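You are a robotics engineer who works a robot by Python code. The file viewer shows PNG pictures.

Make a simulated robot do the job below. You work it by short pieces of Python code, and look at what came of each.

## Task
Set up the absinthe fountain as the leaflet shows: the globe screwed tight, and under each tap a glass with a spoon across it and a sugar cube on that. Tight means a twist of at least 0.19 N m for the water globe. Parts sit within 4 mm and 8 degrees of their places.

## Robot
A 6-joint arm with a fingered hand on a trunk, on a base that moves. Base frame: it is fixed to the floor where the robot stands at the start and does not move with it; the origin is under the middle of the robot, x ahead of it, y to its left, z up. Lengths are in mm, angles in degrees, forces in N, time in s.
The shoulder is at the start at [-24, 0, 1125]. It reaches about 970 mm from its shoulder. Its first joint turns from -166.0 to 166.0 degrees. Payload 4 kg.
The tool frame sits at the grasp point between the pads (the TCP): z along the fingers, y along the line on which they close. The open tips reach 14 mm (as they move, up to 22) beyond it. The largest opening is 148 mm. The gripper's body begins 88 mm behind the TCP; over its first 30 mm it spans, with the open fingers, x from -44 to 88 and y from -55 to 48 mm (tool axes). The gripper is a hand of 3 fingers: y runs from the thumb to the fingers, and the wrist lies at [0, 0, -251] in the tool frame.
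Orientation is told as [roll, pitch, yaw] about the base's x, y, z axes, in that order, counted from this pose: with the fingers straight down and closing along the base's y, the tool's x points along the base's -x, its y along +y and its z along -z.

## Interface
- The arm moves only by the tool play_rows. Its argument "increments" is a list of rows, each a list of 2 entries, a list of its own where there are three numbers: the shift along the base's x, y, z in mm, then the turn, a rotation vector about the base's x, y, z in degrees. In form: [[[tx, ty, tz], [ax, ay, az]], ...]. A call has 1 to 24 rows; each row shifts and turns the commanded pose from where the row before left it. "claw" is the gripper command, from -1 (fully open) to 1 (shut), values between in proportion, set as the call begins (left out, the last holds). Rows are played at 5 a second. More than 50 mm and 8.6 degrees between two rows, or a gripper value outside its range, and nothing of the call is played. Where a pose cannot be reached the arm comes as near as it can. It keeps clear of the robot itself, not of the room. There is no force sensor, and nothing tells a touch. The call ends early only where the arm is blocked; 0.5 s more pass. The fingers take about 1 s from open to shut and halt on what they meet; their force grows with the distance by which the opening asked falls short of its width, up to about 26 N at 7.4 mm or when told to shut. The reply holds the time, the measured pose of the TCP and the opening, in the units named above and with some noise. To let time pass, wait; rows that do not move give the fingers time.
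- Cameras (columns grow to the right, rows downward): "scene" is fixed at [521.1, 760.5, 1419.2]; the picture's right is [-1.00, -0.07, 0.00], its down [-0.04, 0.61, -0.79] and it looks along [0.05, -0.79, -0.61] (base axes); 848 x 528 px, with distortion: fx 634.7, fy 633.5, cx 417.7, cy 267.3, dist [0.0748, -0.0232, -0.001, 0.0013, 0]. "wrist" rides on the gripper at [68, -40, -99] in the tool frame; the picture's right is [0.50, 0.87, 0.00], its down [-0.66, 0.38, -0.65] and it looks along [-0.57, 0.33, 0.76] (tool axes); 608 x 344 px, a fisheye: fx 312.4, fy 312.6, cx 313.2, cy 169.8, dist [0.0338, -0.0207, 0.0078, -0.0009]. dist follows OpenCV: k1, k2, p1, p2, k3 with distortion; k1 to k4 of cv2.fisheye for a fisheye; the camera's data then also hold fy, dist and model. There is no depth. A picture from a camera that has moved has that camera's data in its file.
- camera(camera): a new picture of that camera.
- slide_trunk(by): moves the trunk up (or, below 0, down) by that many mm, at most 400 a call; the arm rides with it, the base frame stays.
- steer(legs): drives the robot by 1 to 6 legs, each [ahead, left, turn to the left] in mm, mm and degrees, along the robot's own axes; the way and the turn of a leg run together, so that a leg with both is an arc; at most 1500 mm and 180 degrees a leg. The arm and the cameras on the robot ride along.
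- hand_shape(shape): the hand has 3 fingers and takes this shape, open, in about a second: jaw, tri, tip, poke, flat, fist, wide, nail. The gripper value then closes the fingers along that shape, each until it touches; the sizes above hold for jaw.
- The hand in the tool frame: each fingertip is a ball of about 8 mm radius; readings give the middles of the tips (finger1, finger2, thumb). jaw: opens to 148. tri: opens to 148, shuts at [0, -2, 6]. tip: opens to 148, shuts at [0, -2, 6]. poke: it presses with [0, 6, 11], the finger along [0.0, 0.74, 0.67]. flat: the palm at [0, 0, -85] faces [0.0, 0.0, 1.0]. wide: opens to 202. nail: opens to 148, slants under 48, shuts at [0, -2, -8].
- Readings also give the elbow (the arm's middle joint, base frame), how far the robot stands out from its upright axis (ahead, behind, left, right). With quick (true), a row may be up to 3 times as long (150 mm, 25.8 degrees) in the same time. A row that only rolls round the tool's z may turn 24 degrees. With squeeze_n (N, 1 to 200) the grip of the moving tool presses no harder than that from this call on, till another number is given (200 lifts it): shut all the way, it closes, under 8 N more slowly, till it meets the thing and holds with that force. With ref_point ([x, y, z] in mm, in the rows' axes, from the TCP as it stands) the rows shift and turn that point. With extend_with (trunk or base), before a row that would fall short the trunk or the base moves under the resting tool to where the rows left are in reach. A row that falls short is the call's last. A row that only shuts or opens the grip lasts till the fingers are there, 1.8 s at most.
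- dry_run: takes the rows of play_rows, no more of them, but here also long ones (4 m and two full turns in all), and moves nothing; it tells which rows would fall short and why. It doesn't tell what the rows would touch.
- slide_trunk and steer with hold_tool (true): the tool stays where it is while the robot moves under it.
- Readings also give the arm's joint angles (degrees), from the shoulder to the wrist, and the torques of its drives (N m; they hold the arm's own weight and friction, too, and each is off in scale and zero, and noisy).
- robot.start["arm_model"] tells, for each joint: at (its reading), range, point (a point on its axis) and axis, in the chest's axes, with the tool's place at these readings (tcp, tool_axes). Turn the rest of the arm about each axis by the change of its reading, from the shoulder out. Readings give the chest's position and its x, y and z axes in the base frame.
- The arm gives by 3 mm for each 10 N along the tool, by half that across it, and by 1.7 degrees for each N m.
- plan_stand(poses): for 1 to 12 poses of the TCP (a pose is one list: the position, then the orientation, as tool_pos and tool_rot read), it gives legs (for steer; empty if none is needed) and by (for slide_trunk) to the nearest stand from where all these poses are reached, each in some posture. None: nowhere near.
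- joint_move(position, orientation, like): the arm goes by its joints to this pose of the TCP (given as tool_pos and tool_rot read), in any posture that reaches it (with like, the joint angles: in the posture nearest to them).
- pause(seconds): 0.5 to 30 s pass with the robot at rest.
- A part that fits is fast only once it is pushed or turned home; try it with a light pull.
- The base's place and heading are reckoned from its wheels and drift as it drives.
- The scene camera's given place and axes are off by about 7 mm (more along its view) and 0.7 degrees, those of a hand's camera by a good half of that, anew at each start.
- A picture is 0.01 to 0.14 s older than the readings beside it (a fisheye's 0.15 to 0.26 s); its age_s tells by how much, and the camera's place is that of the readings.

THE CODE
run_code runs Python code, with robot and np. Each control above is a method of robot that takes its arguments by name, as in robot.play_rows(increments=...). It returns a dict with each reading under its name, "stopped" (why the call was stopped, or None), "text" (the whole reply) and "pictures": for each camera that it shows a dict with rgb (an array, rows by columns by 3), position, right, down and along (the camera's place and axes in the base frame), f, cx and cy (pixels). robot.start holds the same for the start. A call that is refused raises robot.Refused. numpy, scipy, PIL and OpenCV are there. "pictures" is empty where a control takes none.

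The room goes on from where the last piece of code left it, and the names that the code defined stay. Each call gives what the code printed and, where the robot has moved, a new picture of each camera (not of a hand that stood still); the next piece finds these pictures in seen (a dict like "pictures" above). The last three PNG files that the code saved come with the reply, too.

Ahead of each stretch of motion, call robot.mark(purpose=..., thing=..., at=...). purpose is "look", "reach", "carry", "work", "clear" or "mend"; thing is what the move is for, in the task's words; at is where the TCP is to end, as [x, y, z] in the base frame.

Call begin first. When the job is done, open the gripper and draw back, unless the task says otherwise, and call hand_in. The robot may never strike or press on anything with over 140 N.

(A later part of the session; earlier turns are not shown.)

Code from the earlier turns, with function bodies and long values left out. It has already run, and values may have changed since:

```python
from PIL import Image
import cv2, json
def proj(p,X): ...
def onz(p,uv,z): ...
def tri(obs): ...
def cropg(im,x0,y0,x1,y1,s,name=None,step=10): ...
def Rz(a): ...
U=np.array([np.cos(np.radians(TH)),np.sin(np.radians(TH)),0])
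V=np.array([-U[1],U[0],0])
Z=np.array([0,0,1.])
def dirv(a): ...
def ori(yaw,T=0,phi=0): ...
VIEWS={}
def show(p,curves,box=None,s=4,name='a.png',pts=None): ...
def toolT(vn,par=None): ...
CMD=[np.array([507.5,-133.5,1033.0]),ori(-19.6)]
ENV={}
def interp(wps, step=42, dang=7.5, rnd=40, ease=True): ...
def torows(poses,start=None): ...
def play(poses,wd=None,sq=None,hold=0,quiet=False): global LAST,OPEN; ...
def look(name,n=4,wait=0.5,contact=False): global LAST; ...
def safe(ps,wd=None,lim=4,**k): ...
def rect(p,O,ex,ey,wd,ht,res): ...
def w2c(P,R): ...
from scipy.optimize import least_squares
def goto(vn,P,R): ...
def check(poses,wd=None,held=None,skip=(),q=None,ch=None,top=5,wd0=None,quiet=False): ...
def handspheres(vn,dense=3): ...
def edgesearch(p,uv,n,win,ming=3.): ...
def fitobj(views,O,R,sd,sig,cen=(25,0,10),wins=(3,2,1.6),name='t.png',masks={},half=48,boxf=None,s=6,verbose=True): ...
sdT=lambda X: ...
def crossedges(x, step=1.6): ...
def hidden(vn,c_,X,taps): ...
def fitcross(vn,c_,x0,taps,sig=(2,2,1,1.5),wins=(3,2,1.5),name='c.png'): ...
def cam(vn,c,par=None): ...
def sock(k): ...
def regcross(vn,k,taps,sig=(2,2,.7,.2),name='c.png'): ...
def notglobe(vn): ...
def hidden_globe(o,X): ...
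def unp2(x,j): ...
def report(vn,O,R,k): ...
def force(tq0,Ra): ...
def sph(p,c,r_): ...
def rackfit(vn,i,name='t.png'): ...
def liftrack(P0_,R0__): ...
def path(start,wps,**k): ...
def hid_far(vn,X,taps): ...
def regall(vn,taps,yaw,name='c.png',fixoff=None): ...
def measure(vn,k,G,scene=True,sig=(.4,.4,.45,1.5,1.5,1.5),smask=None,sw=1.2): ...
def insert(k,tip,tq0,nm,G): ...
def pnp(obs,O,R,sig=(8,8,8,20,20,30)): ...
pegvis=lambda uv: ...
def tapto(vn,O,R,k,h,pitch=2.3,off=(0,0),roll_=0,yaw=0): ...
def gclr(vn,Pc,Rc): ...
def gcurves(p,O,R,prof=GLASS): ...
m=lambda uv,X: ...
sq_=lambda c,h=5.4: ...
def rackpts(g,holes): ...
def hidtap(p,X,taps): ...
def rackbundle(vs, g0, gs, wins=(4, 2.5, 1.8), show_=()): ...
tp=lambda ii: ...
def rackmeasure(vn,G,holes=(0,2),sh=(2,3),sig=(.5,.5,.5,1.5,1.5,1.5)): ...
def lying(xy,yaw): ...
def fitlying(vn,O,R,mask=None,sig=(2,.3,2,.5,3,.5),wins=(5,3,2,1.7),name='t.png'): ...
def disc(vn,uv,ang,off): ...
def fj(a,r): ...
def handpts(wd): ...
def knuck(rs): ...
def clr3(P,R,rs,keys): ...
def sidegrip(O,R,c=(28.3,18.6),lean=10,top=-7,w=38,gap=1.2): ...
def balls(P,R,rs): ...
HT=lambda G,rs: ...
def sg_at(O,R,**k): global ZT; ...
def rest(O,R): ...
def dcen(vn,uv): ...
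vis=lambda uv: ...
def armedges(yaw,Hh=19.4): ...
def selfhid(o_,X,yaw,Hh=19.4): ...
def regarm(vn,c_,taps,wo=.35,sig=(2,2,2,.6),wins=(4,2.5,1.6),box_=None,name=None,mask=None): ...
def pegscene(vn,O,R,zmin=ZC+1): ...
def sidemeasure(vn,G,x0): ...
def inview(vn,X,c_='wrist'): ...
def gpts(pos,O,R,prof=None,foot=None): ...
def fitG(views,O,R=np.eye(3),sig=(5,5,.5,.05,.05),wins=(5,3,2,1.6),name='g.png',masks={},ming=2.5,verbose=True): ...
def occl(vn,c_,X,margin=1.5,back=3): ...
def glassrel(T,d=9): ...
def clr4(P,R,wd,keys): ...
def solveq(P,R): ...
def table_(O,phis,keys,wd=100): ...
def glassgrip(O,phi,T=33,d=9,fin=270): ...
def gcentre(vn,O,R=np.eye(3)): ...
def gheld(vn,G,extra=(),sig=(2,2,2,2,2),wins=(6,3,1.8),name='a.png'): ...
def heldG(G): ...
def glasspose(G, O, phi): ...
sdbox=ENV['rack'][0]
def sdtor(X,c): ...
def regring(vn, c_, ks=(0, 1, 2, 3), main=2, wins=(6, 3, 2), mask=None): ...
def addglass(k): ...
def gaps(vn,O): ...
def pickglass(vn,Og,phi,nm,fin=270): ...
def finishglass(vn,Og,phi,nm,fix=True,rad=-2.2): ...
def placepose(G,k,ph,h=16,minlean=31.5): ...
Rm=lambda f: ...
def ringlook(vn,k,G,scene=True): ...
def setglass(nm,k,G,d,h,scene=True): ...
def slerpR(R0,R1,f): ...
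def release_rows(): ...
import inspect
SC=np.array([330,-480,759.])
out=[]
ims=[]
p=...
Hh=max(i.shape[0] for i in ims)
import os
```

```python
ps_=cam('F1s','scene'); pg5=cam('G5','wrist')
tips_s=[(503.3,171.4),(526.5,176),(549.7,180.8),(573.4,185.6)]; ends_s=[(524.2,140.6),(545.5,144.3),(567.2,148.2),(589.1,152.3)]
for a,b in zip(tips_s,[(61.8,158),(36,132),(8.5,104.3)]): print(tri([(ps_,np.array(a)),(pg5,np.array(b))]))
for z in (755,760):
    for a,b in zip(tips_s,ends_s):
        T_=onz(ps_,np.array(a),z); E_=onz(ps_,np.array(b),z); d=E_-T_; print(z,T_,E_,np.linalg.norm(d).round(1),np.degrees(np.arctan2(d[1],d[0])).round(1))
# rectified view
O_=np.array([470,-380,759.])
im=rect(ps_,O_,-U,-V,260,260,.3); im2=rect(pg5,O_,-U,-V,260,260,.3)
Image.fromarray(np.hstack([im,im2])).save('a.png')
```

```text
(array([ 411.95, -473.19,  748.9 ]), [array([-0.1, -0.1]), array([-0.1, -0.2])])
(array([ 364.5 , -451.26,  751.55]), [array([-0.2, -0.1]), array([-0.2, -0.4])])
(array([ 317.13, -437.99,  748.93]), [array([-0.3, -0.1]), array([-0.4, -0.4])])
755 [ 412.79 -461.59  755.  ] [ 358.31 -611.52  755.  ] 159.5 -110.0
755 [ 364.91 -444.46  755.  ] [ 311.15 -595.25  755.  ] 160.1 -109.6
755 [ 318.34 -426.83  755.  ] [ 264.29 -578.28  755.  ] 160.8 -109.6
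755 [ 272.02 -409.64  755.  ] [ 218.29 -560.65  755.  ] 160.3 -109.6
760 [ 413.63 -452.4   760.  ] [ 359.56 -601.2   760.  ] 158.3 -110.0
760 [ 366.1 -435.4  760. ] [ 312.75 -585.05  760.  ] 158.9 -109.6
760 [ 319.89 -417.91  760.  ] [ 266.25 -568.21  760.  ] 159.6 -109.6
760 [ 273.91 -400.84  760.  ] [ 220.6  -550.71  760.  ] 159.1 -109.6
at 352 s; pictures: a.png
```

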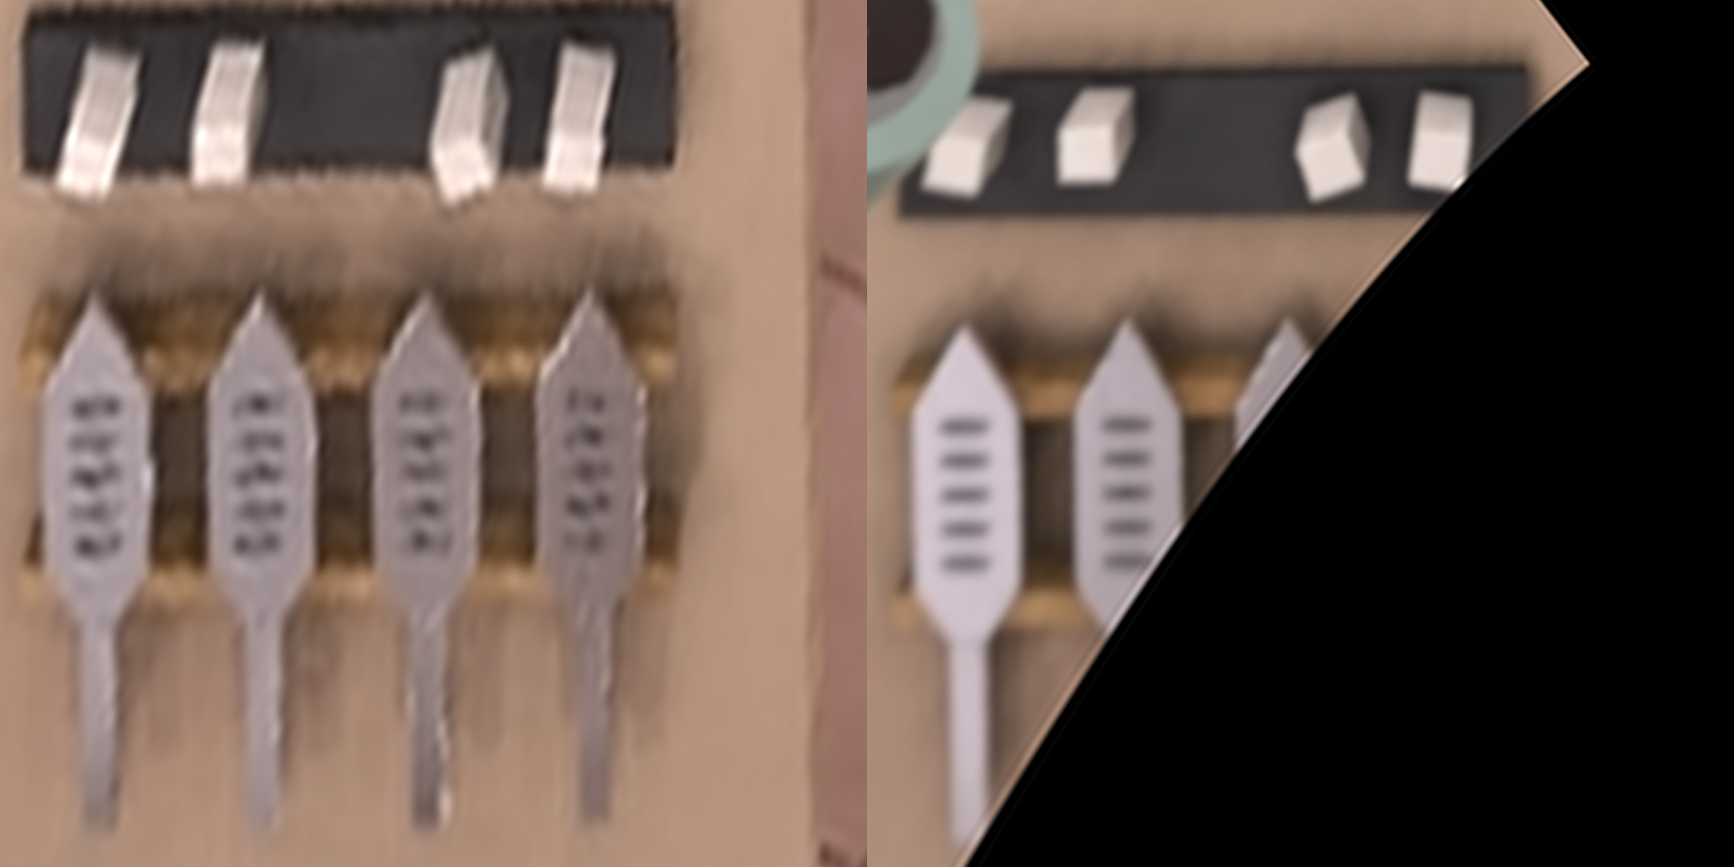

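```python
addglass(1)
SP={i:(onz(ps_,np.array(tips_s[i]),750),onz(ps_,np.array(ends_s[i]),750)) for i in range(4)}
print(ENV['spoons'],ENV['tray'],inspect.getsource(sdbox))
hdir=250.3
def spgrip(E,h,back=33,off=4.5,z=None):
    # TCP for gripping the handle 'back' mm from its end E; finger1 opposes from h+90
    P=E-dirv(h)*back-dirv(h+90)*off; P=P.copy()
    if z is not None: P[2]=z
    return P,ori(h-240)
Pg,Rg=spgrip(SP[3][1],hdir,z=757); print(Pg, balls(Pg,Rg,[18]*3))
pa=w2c(Pg+Z*70,Rg)
P0_,R0__=CMD; z_=R0__[:,2]
rel=[(P0_-Z*.9,R0__),(P0_-Z*.6-z_*2,R0__),(P0_-z_*12,R0__),(P0_-z_*30,R0__)]
wps=[(P0_-z_*50+dirv(110)*42,R0__),(np.array([365,10,935]),ori(-45,18,120)),(np.array([305,-150,935]),ori(-25,5,150)),(np.array([270,-350,915]),ori(0,0,0)),(pa[0]+Z*35+np.array([6,30,0]),pa[1]),pa]
ps=rel+path(rel[-1],wps)
qs,e,res=check(ps,100,wd0=62,top=6,skip=('g1',))
check(ps[3:],100,wd0=100,top=5); print(qs[::2].round(0))
```

```text
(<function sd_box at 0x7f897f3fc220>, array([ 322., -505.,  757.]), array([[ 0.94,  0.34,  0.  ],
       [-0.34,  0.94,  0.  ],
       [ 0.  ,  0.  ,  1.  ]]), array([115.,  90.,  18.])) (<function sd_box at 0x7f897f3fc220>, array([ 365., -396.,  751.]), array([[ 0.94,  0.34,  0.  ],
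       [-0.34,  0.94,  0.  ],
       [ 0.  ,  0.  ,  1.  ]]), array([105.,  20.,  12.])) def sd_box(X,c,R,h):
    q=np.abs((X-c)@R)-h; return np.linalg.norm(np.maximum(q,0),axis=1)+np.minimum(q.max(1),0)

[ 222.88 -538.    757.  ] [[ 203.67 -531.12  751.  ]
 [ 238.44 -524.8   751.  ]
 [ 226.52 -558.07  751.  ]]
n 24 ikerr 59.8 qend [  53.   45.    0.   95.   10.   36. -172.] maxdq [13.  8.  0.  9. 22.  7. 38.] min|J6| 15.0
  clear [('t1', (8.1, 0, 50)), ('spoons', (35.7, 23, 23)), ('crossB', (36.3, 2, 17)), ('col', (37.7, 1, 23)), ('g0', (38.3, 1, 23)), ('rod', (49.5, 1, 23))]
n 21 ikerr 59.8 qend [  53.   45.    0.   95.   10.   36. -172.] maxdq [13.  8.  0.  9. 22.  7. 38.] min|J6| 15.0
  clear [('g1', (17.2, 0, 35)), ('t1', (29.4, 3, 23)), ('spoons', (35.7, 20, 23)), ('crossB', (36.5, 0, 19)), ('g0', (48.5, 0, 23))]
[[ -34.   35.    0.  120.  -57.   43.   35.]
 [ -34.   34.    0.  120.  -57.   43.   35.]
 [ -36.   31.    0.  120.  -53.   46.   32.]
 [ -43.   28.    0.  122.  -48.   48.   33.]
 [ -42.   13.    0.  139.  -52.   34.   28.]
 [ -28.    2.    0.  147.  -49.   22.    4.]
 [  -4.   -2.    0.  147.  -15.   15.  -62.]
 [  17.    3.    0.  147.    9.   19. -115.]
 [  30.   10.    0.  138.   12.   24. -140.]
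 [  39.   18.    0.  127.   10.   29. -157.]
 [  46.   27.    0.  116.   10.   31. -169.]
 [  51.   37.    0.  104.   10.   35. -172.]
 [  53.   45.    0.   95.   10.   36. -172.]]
at 352 s; pictures: none, as the robot has not moved
```

```python
print([ (j['range']) for j in robot.start['arm_model']['joints']] if 'joints' in robot.start['arm_model'] else robot.start['arm_model'])
GY={'A':(-180,90),'C':(-120,-90),'D':(60,90),'B':(-240,90)}
def spgrip(E,h,g,back=33,off=4.5,z=None):
    P=E-dirv(h)*back-dirv(h+GY[g][1])*off; P=P.copy()
    if z is not None: P[2]=z
    return P,ori(h+GY[g][0])
OUT=np.array([[-50,0],[-26,16],[30,16],[44,5.5],[110,5.5],[110,-5.5],[44,-5.5],[30,-16],[-26,-16],[-50,0]],float)
def dense(o,st=2.):
    return np.vstack([np.linspace(a,b,max(2,int(np.linalg.norm(b-a)/st)),endpoint=False) for a,b in zip(o[:-1],o[1:])]+[o[-1:]])
def spcurve(C,h): o=dense(OUT); return C+o[:,:1]*dirv(h)+o[:,1:]*dirv(h+90)
def fakecam(P,R):
    p=dict(cam('Q6','wrist')); P0,R0_=toolT('Q6'); M=R@R0_.T
    p['position']=P+M@(p['position']-P0)
    for k in ('right','down','along'): p[k]=M@p[k]
    return p
def preview(P,R,wd,curves):
    p=fakecam(P,R); im=np.full((344,608,3),200,np.uint8)
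    for c_ in curves:
        d=c_-p['position']; ok=(d@p['along'])/np.linalg.norm(d,axis=1)>.2
        if ok.sum()>1: cv2.polylines(im,[np.int32(proj(p,c_[ok])*16)],False,(255,0,0),1,cv2.LINE_AA,4)
    Hh=handpts(wd)[:36]; X=Hh[:,:3]@R.T+P; ov=im.copy()
    for x,r_ in zip(X,Hh[:,3]):
        uv=proj(p,x[None])[0]; cv2.circle(ov,(int(uv[0]),int(uv[1])),int(312*r_/np.linalg.norm(x-p['position'])),(60,80,160),-1)
    return cv2.addWeighted(ov,.7,im,.3,0)
cur=[spcurve(SP[i][1]-dirv(hdir)*110,hdir) for i in range(4)]
rows=[]
for g in 'DA':
    r_=[]
    for hz,wd in ((70,100),(45,40),(0,20)):
        P,R=spgrip(SP[3][1],hdir,g,z=757+hz); r_.append(preview(P,R,wd,cur))
    rows.append(np.hstack(r_))
Image.fromarray(np.vstack(rows)).save('a.png')
```

```text
{'at': [-15.7, 0.69, 0.0, 124.82, -2.79, 47.2, -72.53], 'range': [[-164.0, 164.0], [-84.0, 118.0], [0.0, 0.0], [2.0, 147.0], [-164.0, 164.0], [-115.0, 115.0], [-172.0, 172.0]], 'point': [[30.0, 0.0, -167.5], [30.0, 0.0, 0.0], [31.3, 0.4, 112.3], [70.9, 11.5, 373.9], [178.9, 41.8, 340.6], [363.0, 93.6, 204.1], [372.3, 93.6, 134.8]], 'axis': [[0.0, 0.0, -1.0], [-0.2705, 0.9627, 0.0], [0.0, 0.0, 0.0], [-0.2705, 0.9627, 0.0], [0.7837, 0.2202, -0.5808], [-0.2975, 0.9539, -0.0397], [0.1323, 0.0, -0.9912]], 'slides': [False, False, False, False, False, False, False], 'tcp': [396.2, 93.6, -44.3], 'tool_axes': [[-0.9912, 0.0, -0.1323], [0.0, 1.0, 0.0], [0.1323, 0.0, -0.9912]]}
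at 352 s; pictures: a.png
```

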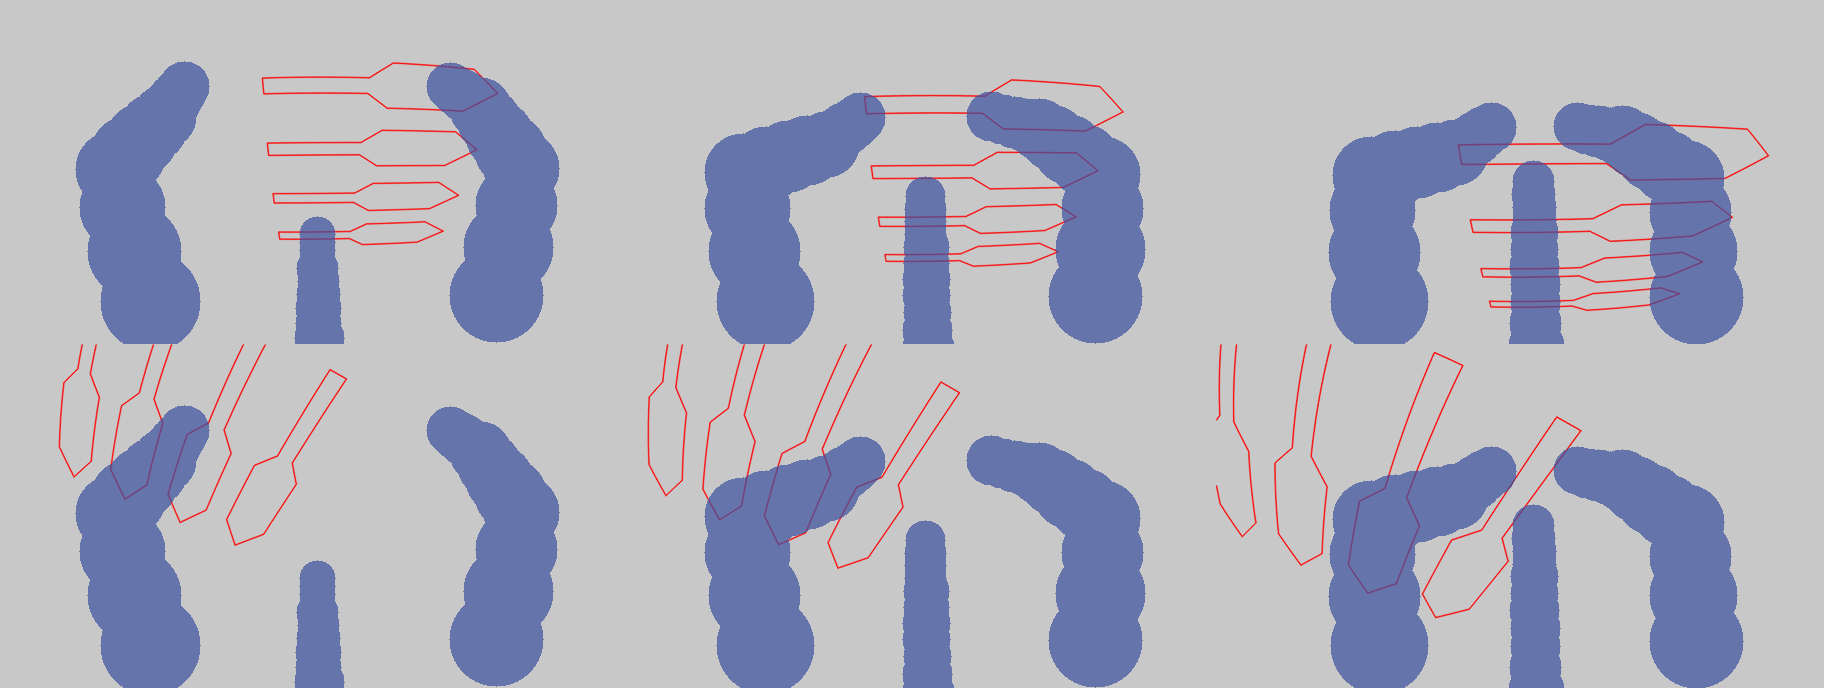

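```python
Pg,Rg=spgrip(SP[3][1],hdir,'D',z=757); pa=w2c(Pg+Z*70,Rg)
wps=[(P0_-z_*52+dirv(110)*40,R0__),(np.array([392,25,935]),ori(-55,10,95)),(np.array([322,-125,935]),ori(-53,0,0)),(np.array([275,-350,910]),ori(-51,0,0)),(pa[0]+Z*28+np.array([8,34,0]),pa[1]),pa]
ps=path(rel[-1],wps)
qs,e,res=check(rel+ps,100,wd0=62,top=6,skip=('g1',))
check((rel+ps)[3:],100,wd0=100,top=5); print(qs[::2].round(0))
rr=robot.dry_run(increments=torows(rel+ps)[:24]); print(rr['text'][:600], len(rel+ps))
```

```text
n 24 ikerr 0.3 qend [  53.   45.    0.   95.   10.   36. -121.] maxdq [11.  6.  0.  7.  9.  6. 19.] min|J6| 24.0
  clear [('t1', (8.1, 0, 50)), ('t2', (34.3, 12, 19)), ('spoons', (35.7, 23, 11)), ('crossB', (36.3, 2, 17)), ('col', (37.7, 1, 23)), ('g0', (38.3, 1, 23))]
n 21 ikerr 0.2 qend [  53.   45.    0.   95.   10.   36. -121.] maxdq [11.  6.  0.  7.  9.  6. 19.] min|J6| 24.0
  clear [('g1', (17.2, 0, 35)), ('t1', (31.6, 5, 19)), ('t2', (34.3, 9, 19)), ('spoons', (35.7, 20, 11)), ('crossB', (36.5, 0, 19))]
[[ -34.   35.    0.  120.  -57.   43.   35.]
 [ -34.   34.    0.  120.  -57.   43.   35.]
 [ -36.   31.    0.  120.  -53.   46.   32.]
 [ -42.   28.    0.  121.  -47.   48.   31.]
 [ -38.   15.    0.  132.  -35.   36.   14.]
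 [ -26.    6.    0.  141.  -22.   27.  -10.]
 [  -5.    3.    0.  145.   -6.   24.  -46.]
 [  13.    5.    0.  143.    4.   24.  -74.]
 [  27.   11.    0.  137.    8.   25.  -91.]
 [  37.   18.    0.  128.   10.   28. -104.]
 [  45.   27.    0.  117.   11.   30. -113.]
 [  50.   37.    0.  105.   11.   34. -119.]
 [  53.   45.    0.   95.   10.   36. -121.]]
every row is in reach
fingertips at the last pose, as now bent (base frame): [[217.0, -499.0, 822.0], [256.0, -552.0, 821.0], [193.0, -565.0, 822.0]] 24
at 352 s; pictures: scene, wrist
```

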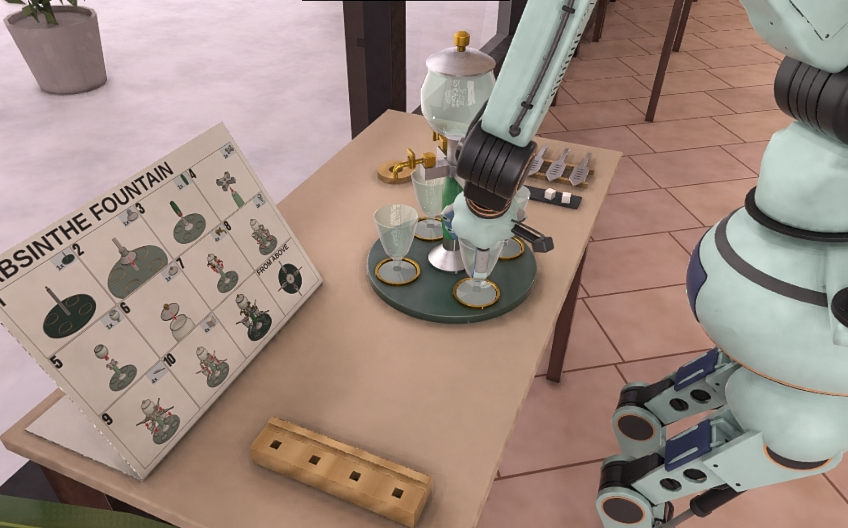

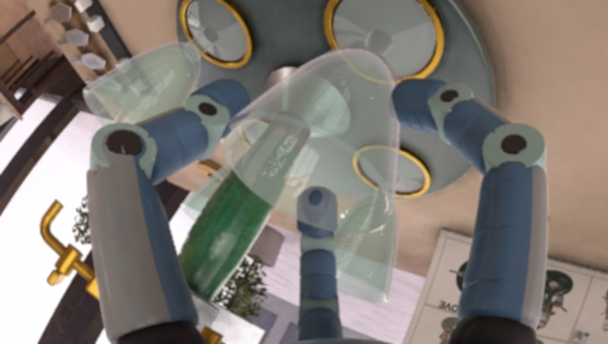

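```python
wps=[(P0_-z_*52+dirv(110)*40,R0__),(np.array([392,25,935]),ori(-55,11,70)),(np.array([322,-125,935]),ori(-53,8,340)),(np.array([275,-350,910]),ori(-51,3,320)),(pa[0]+Z*28+np.array([8,34,0]),pa[1]),pa]
ps=path(rel[-1],wps)
qs=safe(rel+ps,100,wd0=62,top=6,skip=('g1',)); print(qs[:,3].max())
robot.mark(purpose='clear',thing='glass',at=[float(x) for x in rel[-1][0]])
play(rel,wd=100,quiet=True)
robot.mark(purpose='reach',thing='spoon',at=[float(x) for x in pa[0]])
play(ps,wd=100)
look('R1',n=10)
p=cam('R1','wrist'); show(p,cur,(230,30,530,280),4,'a.png')
```

```text
n 24 ikerr 0.3 qend [  53.   45.    0.   95.   10.   36. -121.] maxdq [10.  6.  0.  7.  9.  5. 16.] min|J6| 31.0
  clear [('t1', (8.1, 0, 50)), ('t2', (32.1, 12, 17)), ('spoons', (35.7, 23, 11)), ('crossB', (36.3, 2, 17)), ('col', (37.7, 1, 23)), ('g0', (38.3, 1, 23))]
139.93561755210587
t 358.9 pos [222.5, -537.9, 826.5] err [1.52 1.15 1.1 ] [ 0.21 -0.09 -0.42] w 99.8 q [52.8, 45.5, 0.0, 94.4, 10.6, 36.1, -120.7] 
   tq [1.93, -20.43, -0.29, -5.7, -0.11, 0.04, -0.07] tips [[50.0, 29.0, 6.2], [-49.9, 29.0, 5.9], [0.0, -58.1, 6.6]]
R1 P [ 222.49 -538.72  826.44] read-Pm [ 0.02  0.67 -0.  ] Pm-cmd-b [-0.7   0.18 -0.8 ] rot-cmd [ 0.1  -0.14 -0.35] w 99.8
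at 359 s; pictures: scene, wrist, a.png
```

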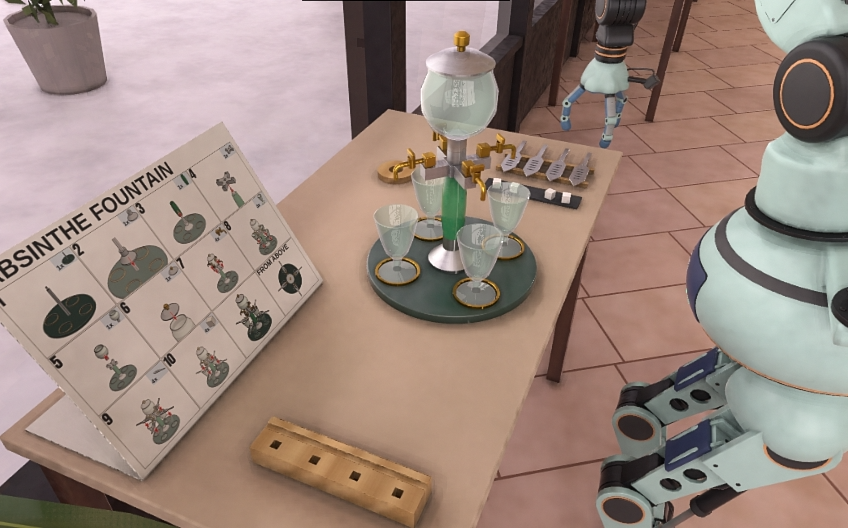

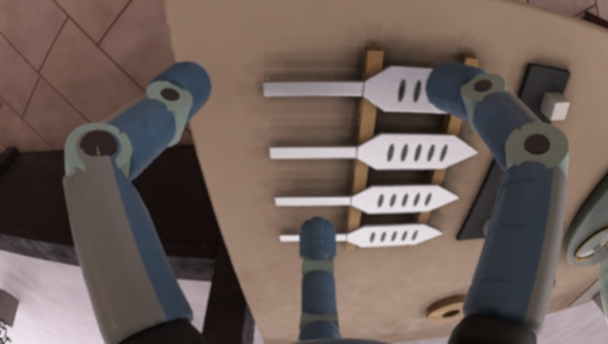

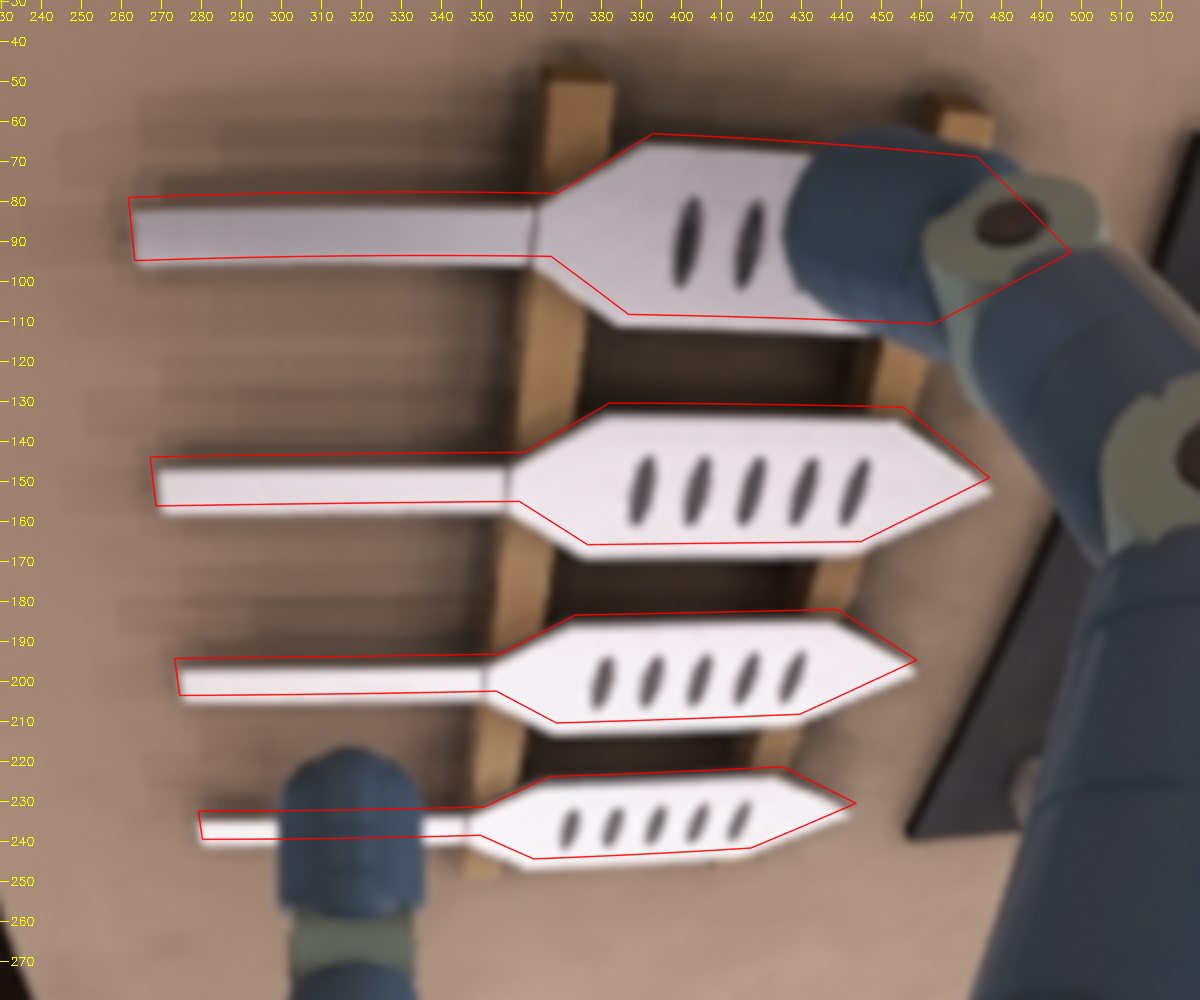

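```python
p=cam('R1','wrist')
g=np.clip((p['f32']/255)**.7*255,0,255).astype(np.uint8)
a=cropg(g,250,60,400,120,9); b=cropg(g,250,130,400,215,9)
Image.fromarray(np.vstack([a,b])).save('a.png')
for x in (290,330):
    print(x,np.round(p['f32'][72:102,x-3:x+4].mean(1)[:,[0,2]].T))
    print(np.round(p['f32'][138:162,x-3:x+4].mean(1)[:,[0,2]].T))
```

```text
290 [[100.  95.  91.  90.  89.  89.  88.  88.  90. 105. 130. 149. 155. 155. 156. 157. 158. 160. 162. 163. 165. 169. 171. 158. 134. 118. 115. 116. 119. 123.]
 [ 68.  65.  62.  61.  61.  61.  60.  60.  64.  83. 115. 140. 150. 152. 153. 154. 155. 157. 159. 160. 161. 164. 163. 144. 112.  89.  81.  80.  82.  85.]]
[[108. 105.  99.  91.  87.  86.  86.  88. 112. 157. 197. 218. 224. 224. 223. 224. 225. 226. 226. 212. 178. 140. 126. 127.]
 [ 75.  74.  70.  63.  61.  61.  61.  65.  94. 145. 189. 213. 219. 219. 219. 219. 220. 222. 219. 201. 158. 112.  92.  89.]]
330 [[ 90.  85.  81.  79.  78.  77.  77.  78.  85. 107. 137. 159. 166. 167. 167. 167. 168. 168. 168. 169. 171. 178. 183. 163. 128. 110. 109. 110. 113. 117.]
 [ 61.  58.  55.  54.  53.  52.  52.  53.  61.  87. 124. 152. 163. 164. 165. 165. 165. 166. 166. 166. 168. 174. 175. 148. 105.  80.  76.  77.  79.  82.]]
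[[100.  97.  90.  83.  80.  80.  81.  86. 116. 166. 207. 226. 231. 230. 230. 230. 232. 232. 224. 197. 159. 126. 115. 115.]
 [ 70.  69.  64.  59.  57.  57.  58.  64.  99. 155. 200. 221. 226. 226. 226. 226. 228. 227. 216. 185. 139.  99.  83.  81.]]
at 359 s; pictures: a.png
```

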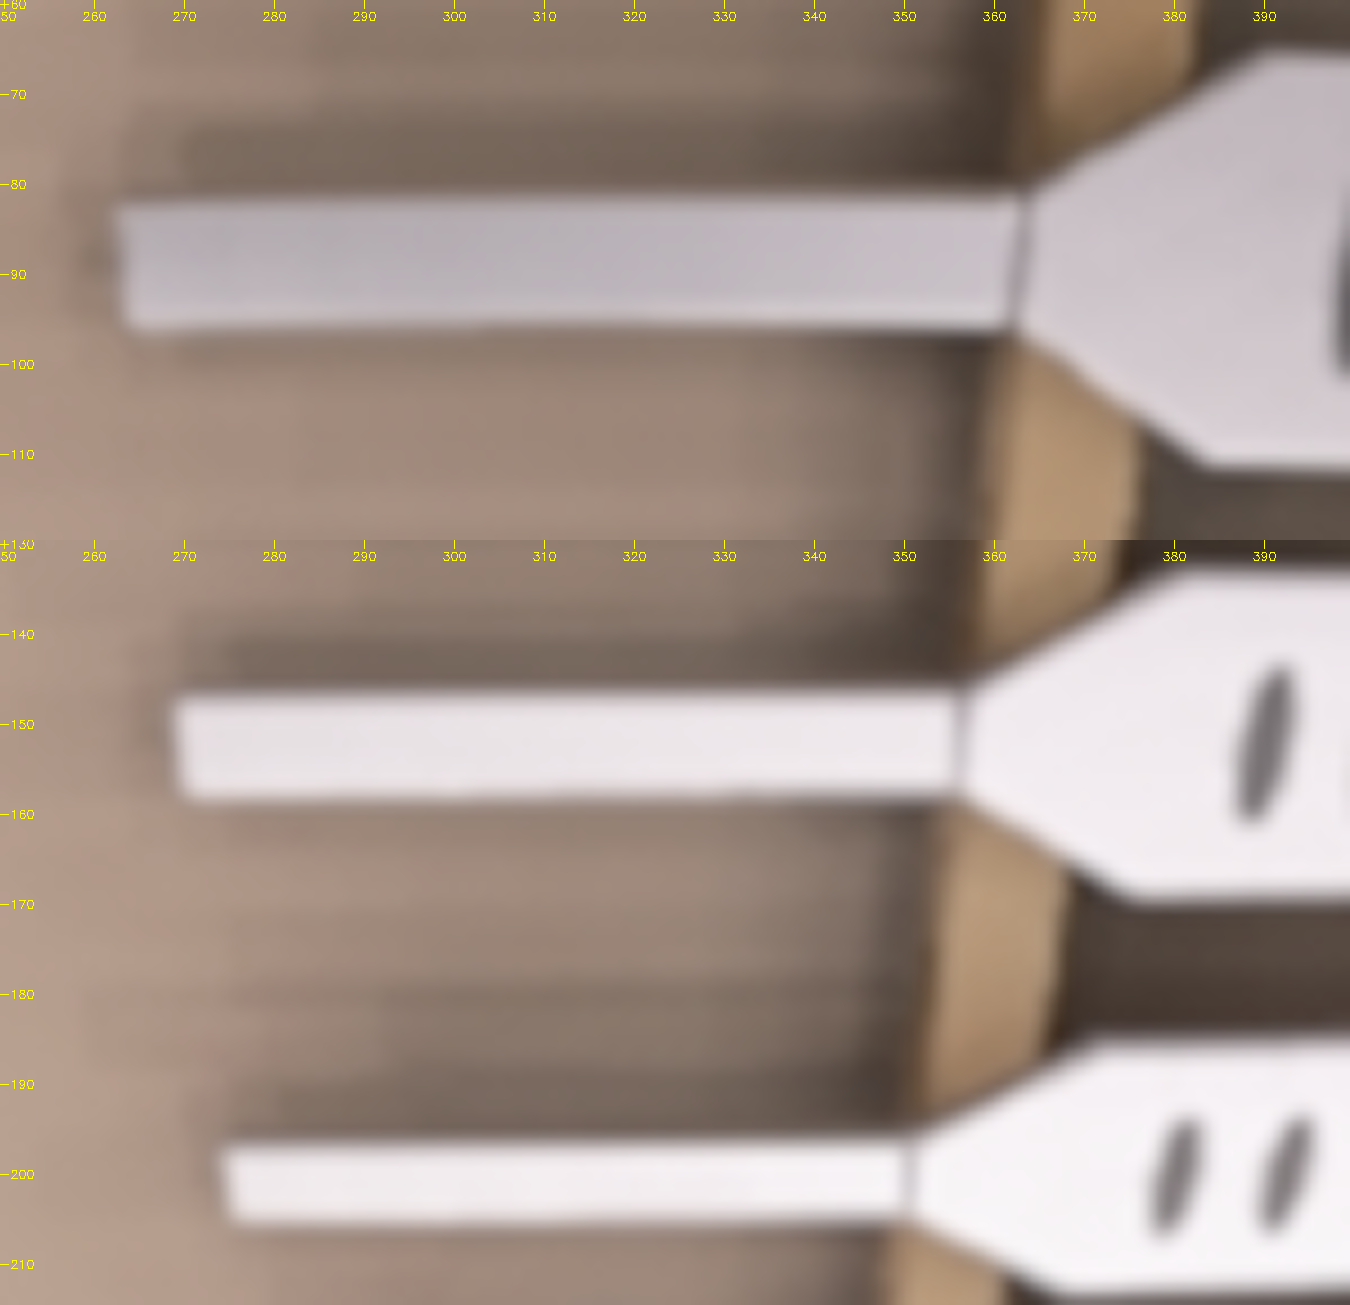

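```python
SH=dict(xt=-50.,xa=-26.,xb=28.,xj=42.,xe=110.,wb=16.,wh=5.,dz0=0.,dz1=0.)
def spsegs(s):
    b=[[s['xj'],s['wh'],0],[s['xb'],s['wb'],0],[s['xa'],s['wb'],0],[s['xt'],0,0],[s['xa'],-s['wb'],0],[s['xb'],-s['wb'],0],[s['xj'],-s['wh'],0]]
    h=[[s['xj'],-s['wh'],s['dz0']],[s['xe'],-s['wh'],s['dz1']],[s['xe'],s['wh'],s['dz1']],[s['xj'],s['wh'],s['dz0']]]
    return [(np.array(a,float),np.array(c,float)) for L in (b,h) for a,c in zip(L[:-1],L[1:])]
NS=[5,16,8,8,16,5,20,3,20]
def sppts(s):
    P=[];T=[]
    for (a,b),n in zip(spsegs(s),NS):
        L=np.linalg.norm(b-a); t=np.linspace(2/L,1-2/L,n); P.append(a+(b-a)*t[:,None]); T.append(np.tile((b-a)/L,(n,1)))
    return np.vstack(P),np.vstack(T)
def spdraw(C,R,s=None): return [C+dense(np.array([a,b]))@R.T for a,b in spsegs(s or SH)]
def edgefit(model,x0,sg,views,wins=(5,3,1.8),mask=None,verbose=True,ming=4.):
    # model(x,vn)->(pts,tangents); views: (vn,cam,wt)
    x=np.array(x0,float); x0=x.copy(); sg=np.array(sg,float); cams=[cam(vn,c) for vn,c,_ in views]
    for win in wins:
        dat=[]
        for (vn,c,wt),p in zip(views,cams):
            X,T=model(x,vn); uv=proj(p,X); tg=proj(p,X+T*.5)-uv; tg/=np.linalg.norm(tg,axis=1)[:,None]+1e-9; n=np.c_[-tg[:,1],tg[:,0]]
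            d=X-p['position']; ok=(d@p['along'])/np.linalg.norm(d,axis=1)>.25
            uv2,ok2=edgesearch(p,uv,n,win if c=='wrist' else max(1.3,win*.5),ming); ok&=ok2&~occl(vn,c,X)
            if mask: ok&=mask(vn,c,X,uv)
            dat.append((vn,p,ok,uv2[ok],n[ok],wt))
        def res(x): return [((proj(p,model(x,vn)[0][ok])-uv)*n).sum(1) for vn,p,ok,uv,n,wt in dat]
        fs=.2*win+.05
        f_=lambda x:np.concatenate([np.sign(r_)*fs*np.sqrt(np.log1p((r_/fs)**2))*2*d_[5] for r_,d_ in zip(res(x),dat)]+[(x-x0)/sg])
        jac=lambda x:np.array([(f_(x+e*sg*.01)-f_(x-e*sg*.01))/(.02*(e@sg)) for e in np.eye(len(x))]).T
        sol=least_squares(f_,x,jac=jac,max_nfev=12,x_scale=sg); x=sol.x
    sd=np.sqrt(np.diag(np.linalg.inv(sol.jac.T@sol.jac)))
    if verbose: print('n',[len(r_) for r_ in res(x)],'med',[float(np.median(np.abs(r_)).round(2)) if len(r_) else None for r_ in res(x)])
    return x,sd,[d_[3] for d_ in dat]
KS=['xa','xb','xj','xe','wb','wh','dz0','dz1']
def rackmodel(x,vn):
    s=dict(SH); s.update(zip(KS,x[13:21])); P,T=sppts(s); o=[];t=[]
    for i in range(4):
        R=Rz(x[3+3*i]); o.append(np.array([x[1+3*i],x[2+3*i],x[0]])+P@R.T); t.append(T@R.T)
    return np.vstack(o),np.vstack(t)
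x0=[750.]+sum([[*(SP[i][1]-dirv(hdir)*110+U*2.5)[:2],hdir] for i in range(4)],[])+[SH[k] for k in KS]
sg=[.01]+[4,4,1.5]*4+[3,3,3,3,2,2,.01,3]
x,sd,uvs=edgefit(rackmodel,x0,sg,[('R1','wrist',1)])
print(x[:13]); print(dict(zip(KS,x[13:].round(2)))); print(sd)
sg[0]=5
x2,sd,uvs2=edgefit(rackmodel,x,sg,[('R1','wrist',1),('R1','scene',1)],wins=(3,1.8))
print(x2[:13]); print(dict(zip(KS,x2[13:].round(2)))); print(sd)
s=dict(SH); s.update(zip(KS,x2[13:]))
cur=sum([spdraw(np.array([x2[1+3*i],x2[2+3*i],x2[0]]),Rz(x2[3+3*i]),s) for i in range(4)],[])
show(cam('R1','wrist'),cur,(240,50,510,260),4,'a.png',uvs2[0]); show(cam('R1','scene'),cur,(490,130,600,195),9,'b.png',uvs2[1]);
```

```text
n [336] med [0.11]
[ 750.    397.81 -518.94  250.28  350.49 -501.45  250.19  303.09 -484.06  250.08  255.7  -466.63  250.12]
{'xa': np.float64(-23.95), 'xb': np.float64(32.3), 'xj': np.float64(48.26), 'xe': np.float64(111.09), 'wb': np.float64(16.49), 'wh': np.float64(5.01), 'dz0': np.float64(0.0), 'dz1': np.float64(-0.41)}
[0.01 0.22 0.47 0.18 0.2  0.44 0.13 0.19 0.48 0.11 0.2  0.47 0.11 0.77 0.55 0.55 0.49 0.06 0.05 0.01 0.25]
n [336, 383] med [0.14, 0.41]
[ 753.9   392.38 -518.6   250.13  346.05 -501.53  250.03  299.67 -484.39  250.07  253.31 -467.36  250.11]
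{'xa': np.float64(-22.97), 'xb': np.float64(31.89), 'xj': np.float64(47.48), 'xe': np.float64(108.86), 'wb': np.float64(16.12), 'wh': np.float64(4.88), 'dz0': np.float64(0.0), 'dz1': np.float64(-0.2)}
[0.16 0.29 0.49 0.15 0.26 0.47 0.11 0.25 0.5  0.11 0.23 0.5  0.11 0.79 0.57 0.57 0.52 0.05 0.04 0.01 0.22]
at 359 s; pictures: a.png, b.png
```

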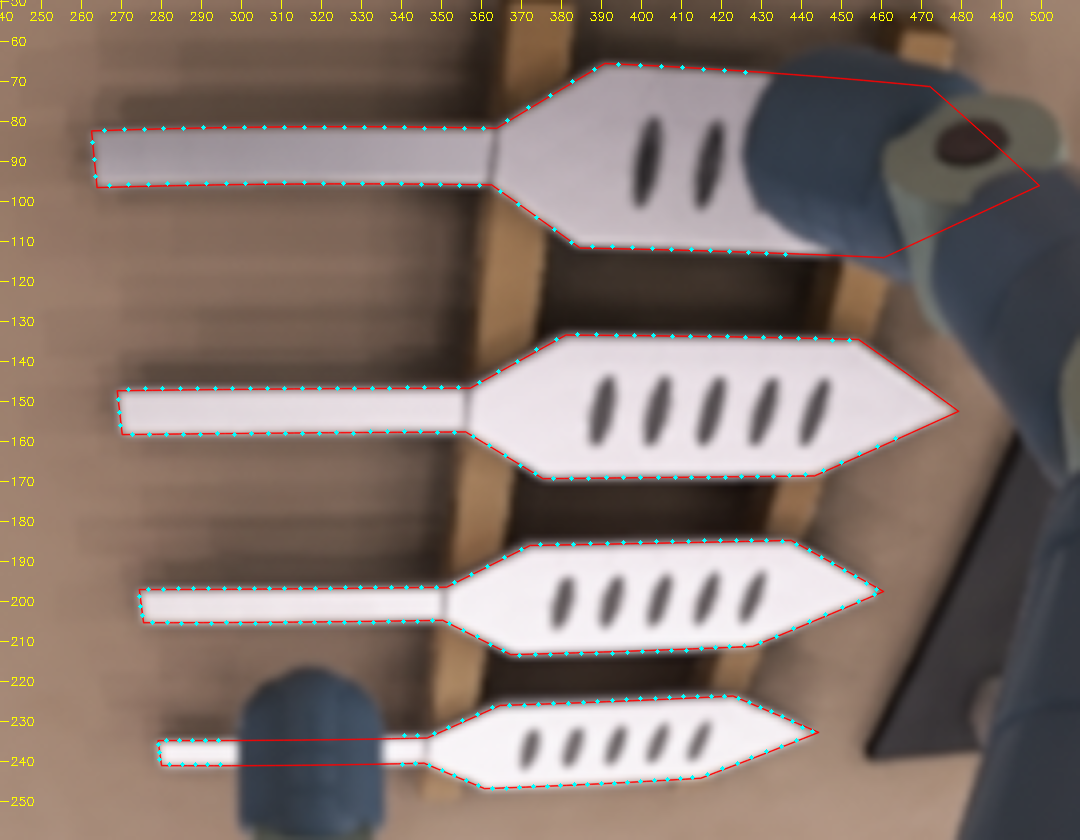

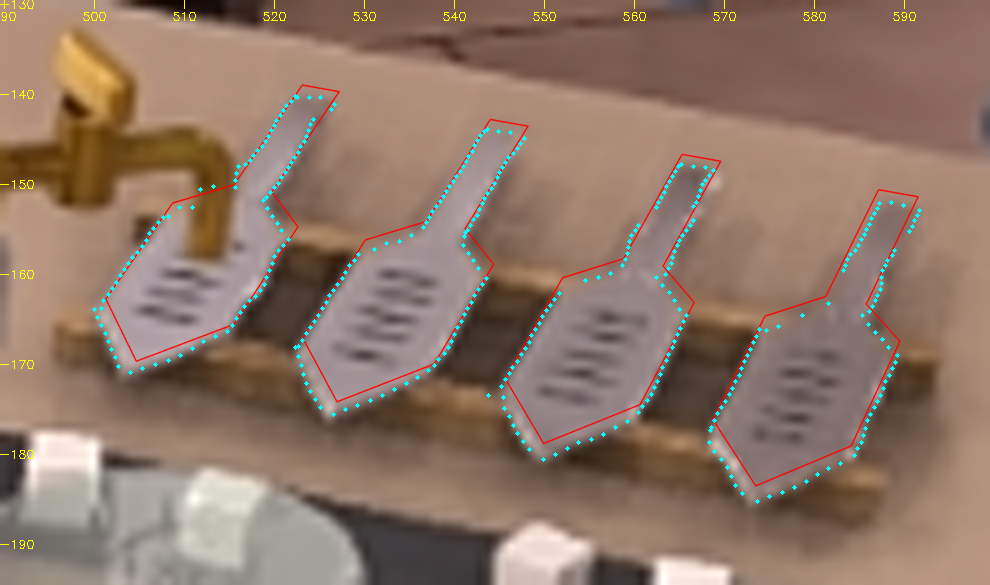

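```python
xa_=x.copy(); sg[0]=.01; xa_[0]=751.6
xa_,sd,_=edgefit(rackmodel,xa_,sg,[('R1','wrist',1)],wins=(4,1.8)); print(xa_[:13],xa_[13:])
SH.update(zip(KS,xa_[13:])); 
def spC(x,i): return np.array([x[1+3*i],x[2+3*i],x[0]]),x[3+3*i]
C,h=spC(xa_,3); E=C+dirv(h)*SH['xe']
Pg,Rg=spgrip(E,h,'D',back=24.5,off=4.3,z=751.6+6+.3)
pg=goto('R1',Pg+Z*20,Rg); print(pg[0]-CMD[0])
ps=interp([(pg[0]+Z*12,pg[1]),pg],step=22)
robot.mark(purpose='reach',thing='spoon',at=[float(v) for v in pg[0]])
play(ps,wd=34); look('R2',n=10)
sg[0]=3
xb_,sd,uvs=edgefit(rackmodel,xa_,sg,[('R1','wrist',1),('R2','wrist',1)],wins=(5,3,1.8)); print(xb_[:13],xb_[13:],sd[:1])
s=dict(SH); s.update(zip(KS,xb_[13:]))
cur=sum([spdraw(spC(xb_,i)[0],Rz(spC(xb_,i)[1]),s) for i in range(4)],[])
show(cam('R2','wrist'),cur,(220,60,580,320),3,'a.png',uvs[1]);
```

```text
n [336] med [0.11]
[ 751.6   395.64 -518.66  250.24  348.75 -501.37  250.14  301.77 -484.08  250.06  254.8  -466.83  250.1 ] [-23.1   32.29  48.1  110.31  16.35   4.96   0.    -0.35]
[ -0.84  -8.19 -48.54]
t 360.6 pos [221.8, -548.6, 777.6] err [ 1.66 -1.36  0.74] [ 0.23 -0.3  -0.57] w 40.6 q [52.7, 52.2, 0.0, 90.6, 11.4, 33.2, -121.6] 
   tq [2.27, -22.15, -0.42, -5.5, 0.04, 0.01, -0.17] tips [[23.0, 13.7, 5.3], [-23.4, 14.5, 6.3], [0.7, -28.4, 5.9]]
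R2 P [ 221.78 -548.13  778.06] read-Pm [ 0.18 -0.1  -0.1 ] Pm-cmd-b [-0.52 -1.57 -0.56] rot-cmd [ 0.19 -0.24 -0.54] w 35.3
n [336, 187] med [0.17, 0.17]
[ 753.63  392.54 -518.62  250.02  346.36 -501.6   249.98  300.02 -484.34  249.98  253.6  -468.04  249.89] [-22.81  31.54  47.08 108.16  16.11   4.91   0.     0.02] [0.19]
at 361 s; pictures: scene, wrist, a.png
```

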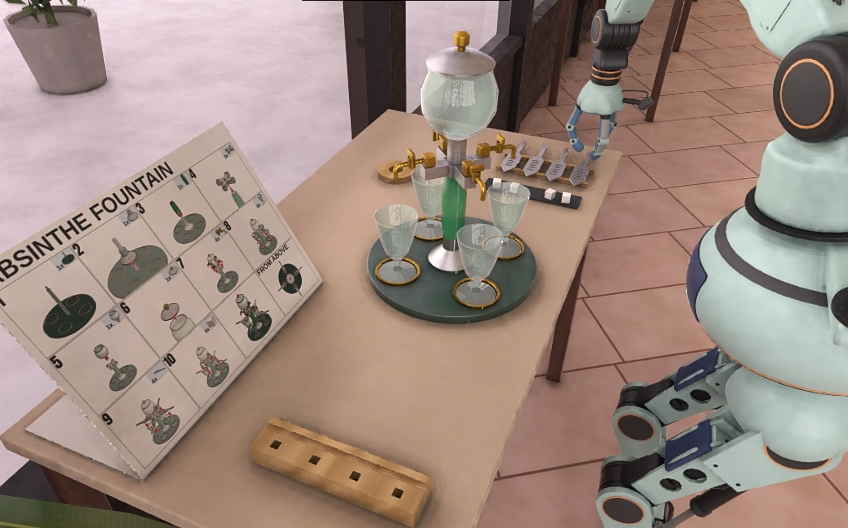

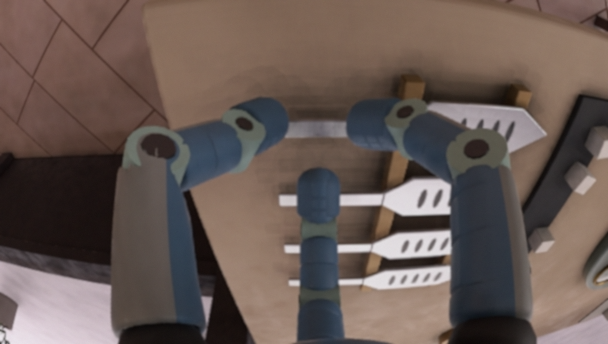

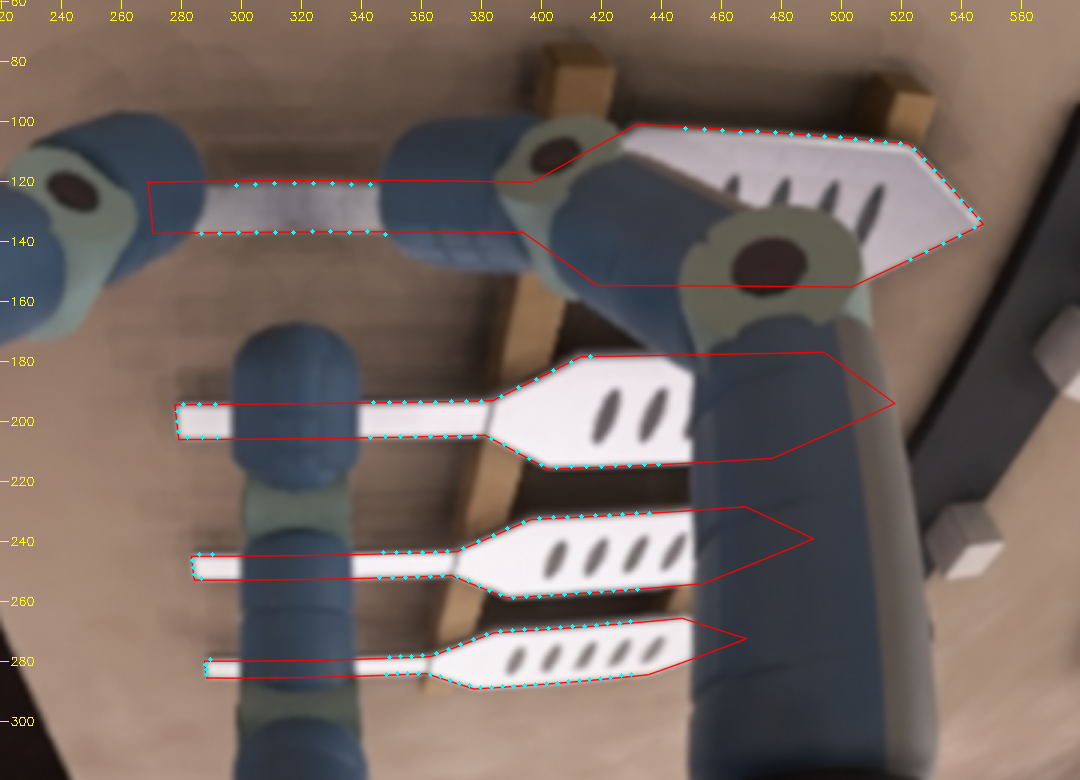

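```python
def spacing(x): P_=np.array([spC(x,i)[0] for i in range(4)]); return np.diff(P_@dirv(160))
for vn in ('F1s','R1','R2'):
    xs=xa_.copy(); 
    for i in range(4): xs[1+3*i:3+3*i]+=(V*3.5)[:2]
    sg2=[.01]+[4,4,.3]*4+[.01,.01,.01,3,.5,.5,.01,.01]
    xs,sd,uvs=edgefit(rackmodel,xs,sg2,[(vn,'scene',1)],wins=(4,3,2.6)); print(vn,xs[:13],spacing(xs),spacing(xs).sum(),xs[13:])
for vn,zz in (('R1',751.6),('R2',751.6),('R2',753.6)):
    xs=(xa_ if zz<752 else xb_).copy(); xs[0]=zz; sg2=[.01]+[4,4,1]*4+[3,3,3,3,2,2,.01,.01]
    xs,sd,uvs=edgefit(rackmodel,xs,sg2,[(vn,'wrist',1)],wins=(5,3,1.8)); print(vn,zz,spacing(xs),spacing(xs).sum(),xs[13:], cam(vn,'wrist')['position'])
p=cam('R2','wrist'); g=np.clip((p['f32']/255)**.6*255,0,255).astype(np.uint8)
cropg(g,385,62,545,125,9,'a.png');
```

```text
n [402] med [0.1]
F1s [ 751.6   394.74 -515.38  250.03  347.96 -497.85  249.94  301.29 -480.09  250.1   254.4  -462.75  249.8 ] [49.96 49.93 49.99] 149.87559791750687 [-23.1   32.29  48.1  112.03  16.24   4.96   0.    -0.35]
n [399] med [0.1]
R1 [ 751.6   394.71 -515.42  250.06  347.93 -498.03  249.94  301.3  -480.05  250.12  254.39 -462.76  249.81] [49.91 49.96 49.99] 149.87127441627734 [-23.1   32.29  48.1  112.02  16.24   4.96   0.    -0.35]
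n [390] med [0.1]
R2 [ 751.6   394.72 -515.4   250.05  347.94 -498.02  249.94  301.3  -480.16  250.09  254.49 -462.4   249.88] [49.91 49.94 50.05] 149.897589633996 [-23.1   32.29  48.1  111.98  16.22   4.95   0.    -0.35]
n [336] med [0.11]
R1 751.6 [49.96 50.07 50.04] 150.07100240840714 [-23.16  32.29  48.05 110.3   16.35   4.96   0.    -0.35] [ 146.47 -513.84  927.17]
n [187] med [0.1]
R2 751.6 [49.8  50.24 49.74] 149.77241058967894 [-22.75  31.75  47.97 109.87  16.36   4.83   0.    -0.35] [ 145.87 -523.16  878.86]
n [184] med [0.1]
R2 753.6 [48.94 49.42 49.12] 147.4831130911598 [-23.1   31.3   47.2  108.06  16.08   4.72   0.     0.01] [ 145.87 -523.16  878.86]
at 361 s; pictures: a.png
```

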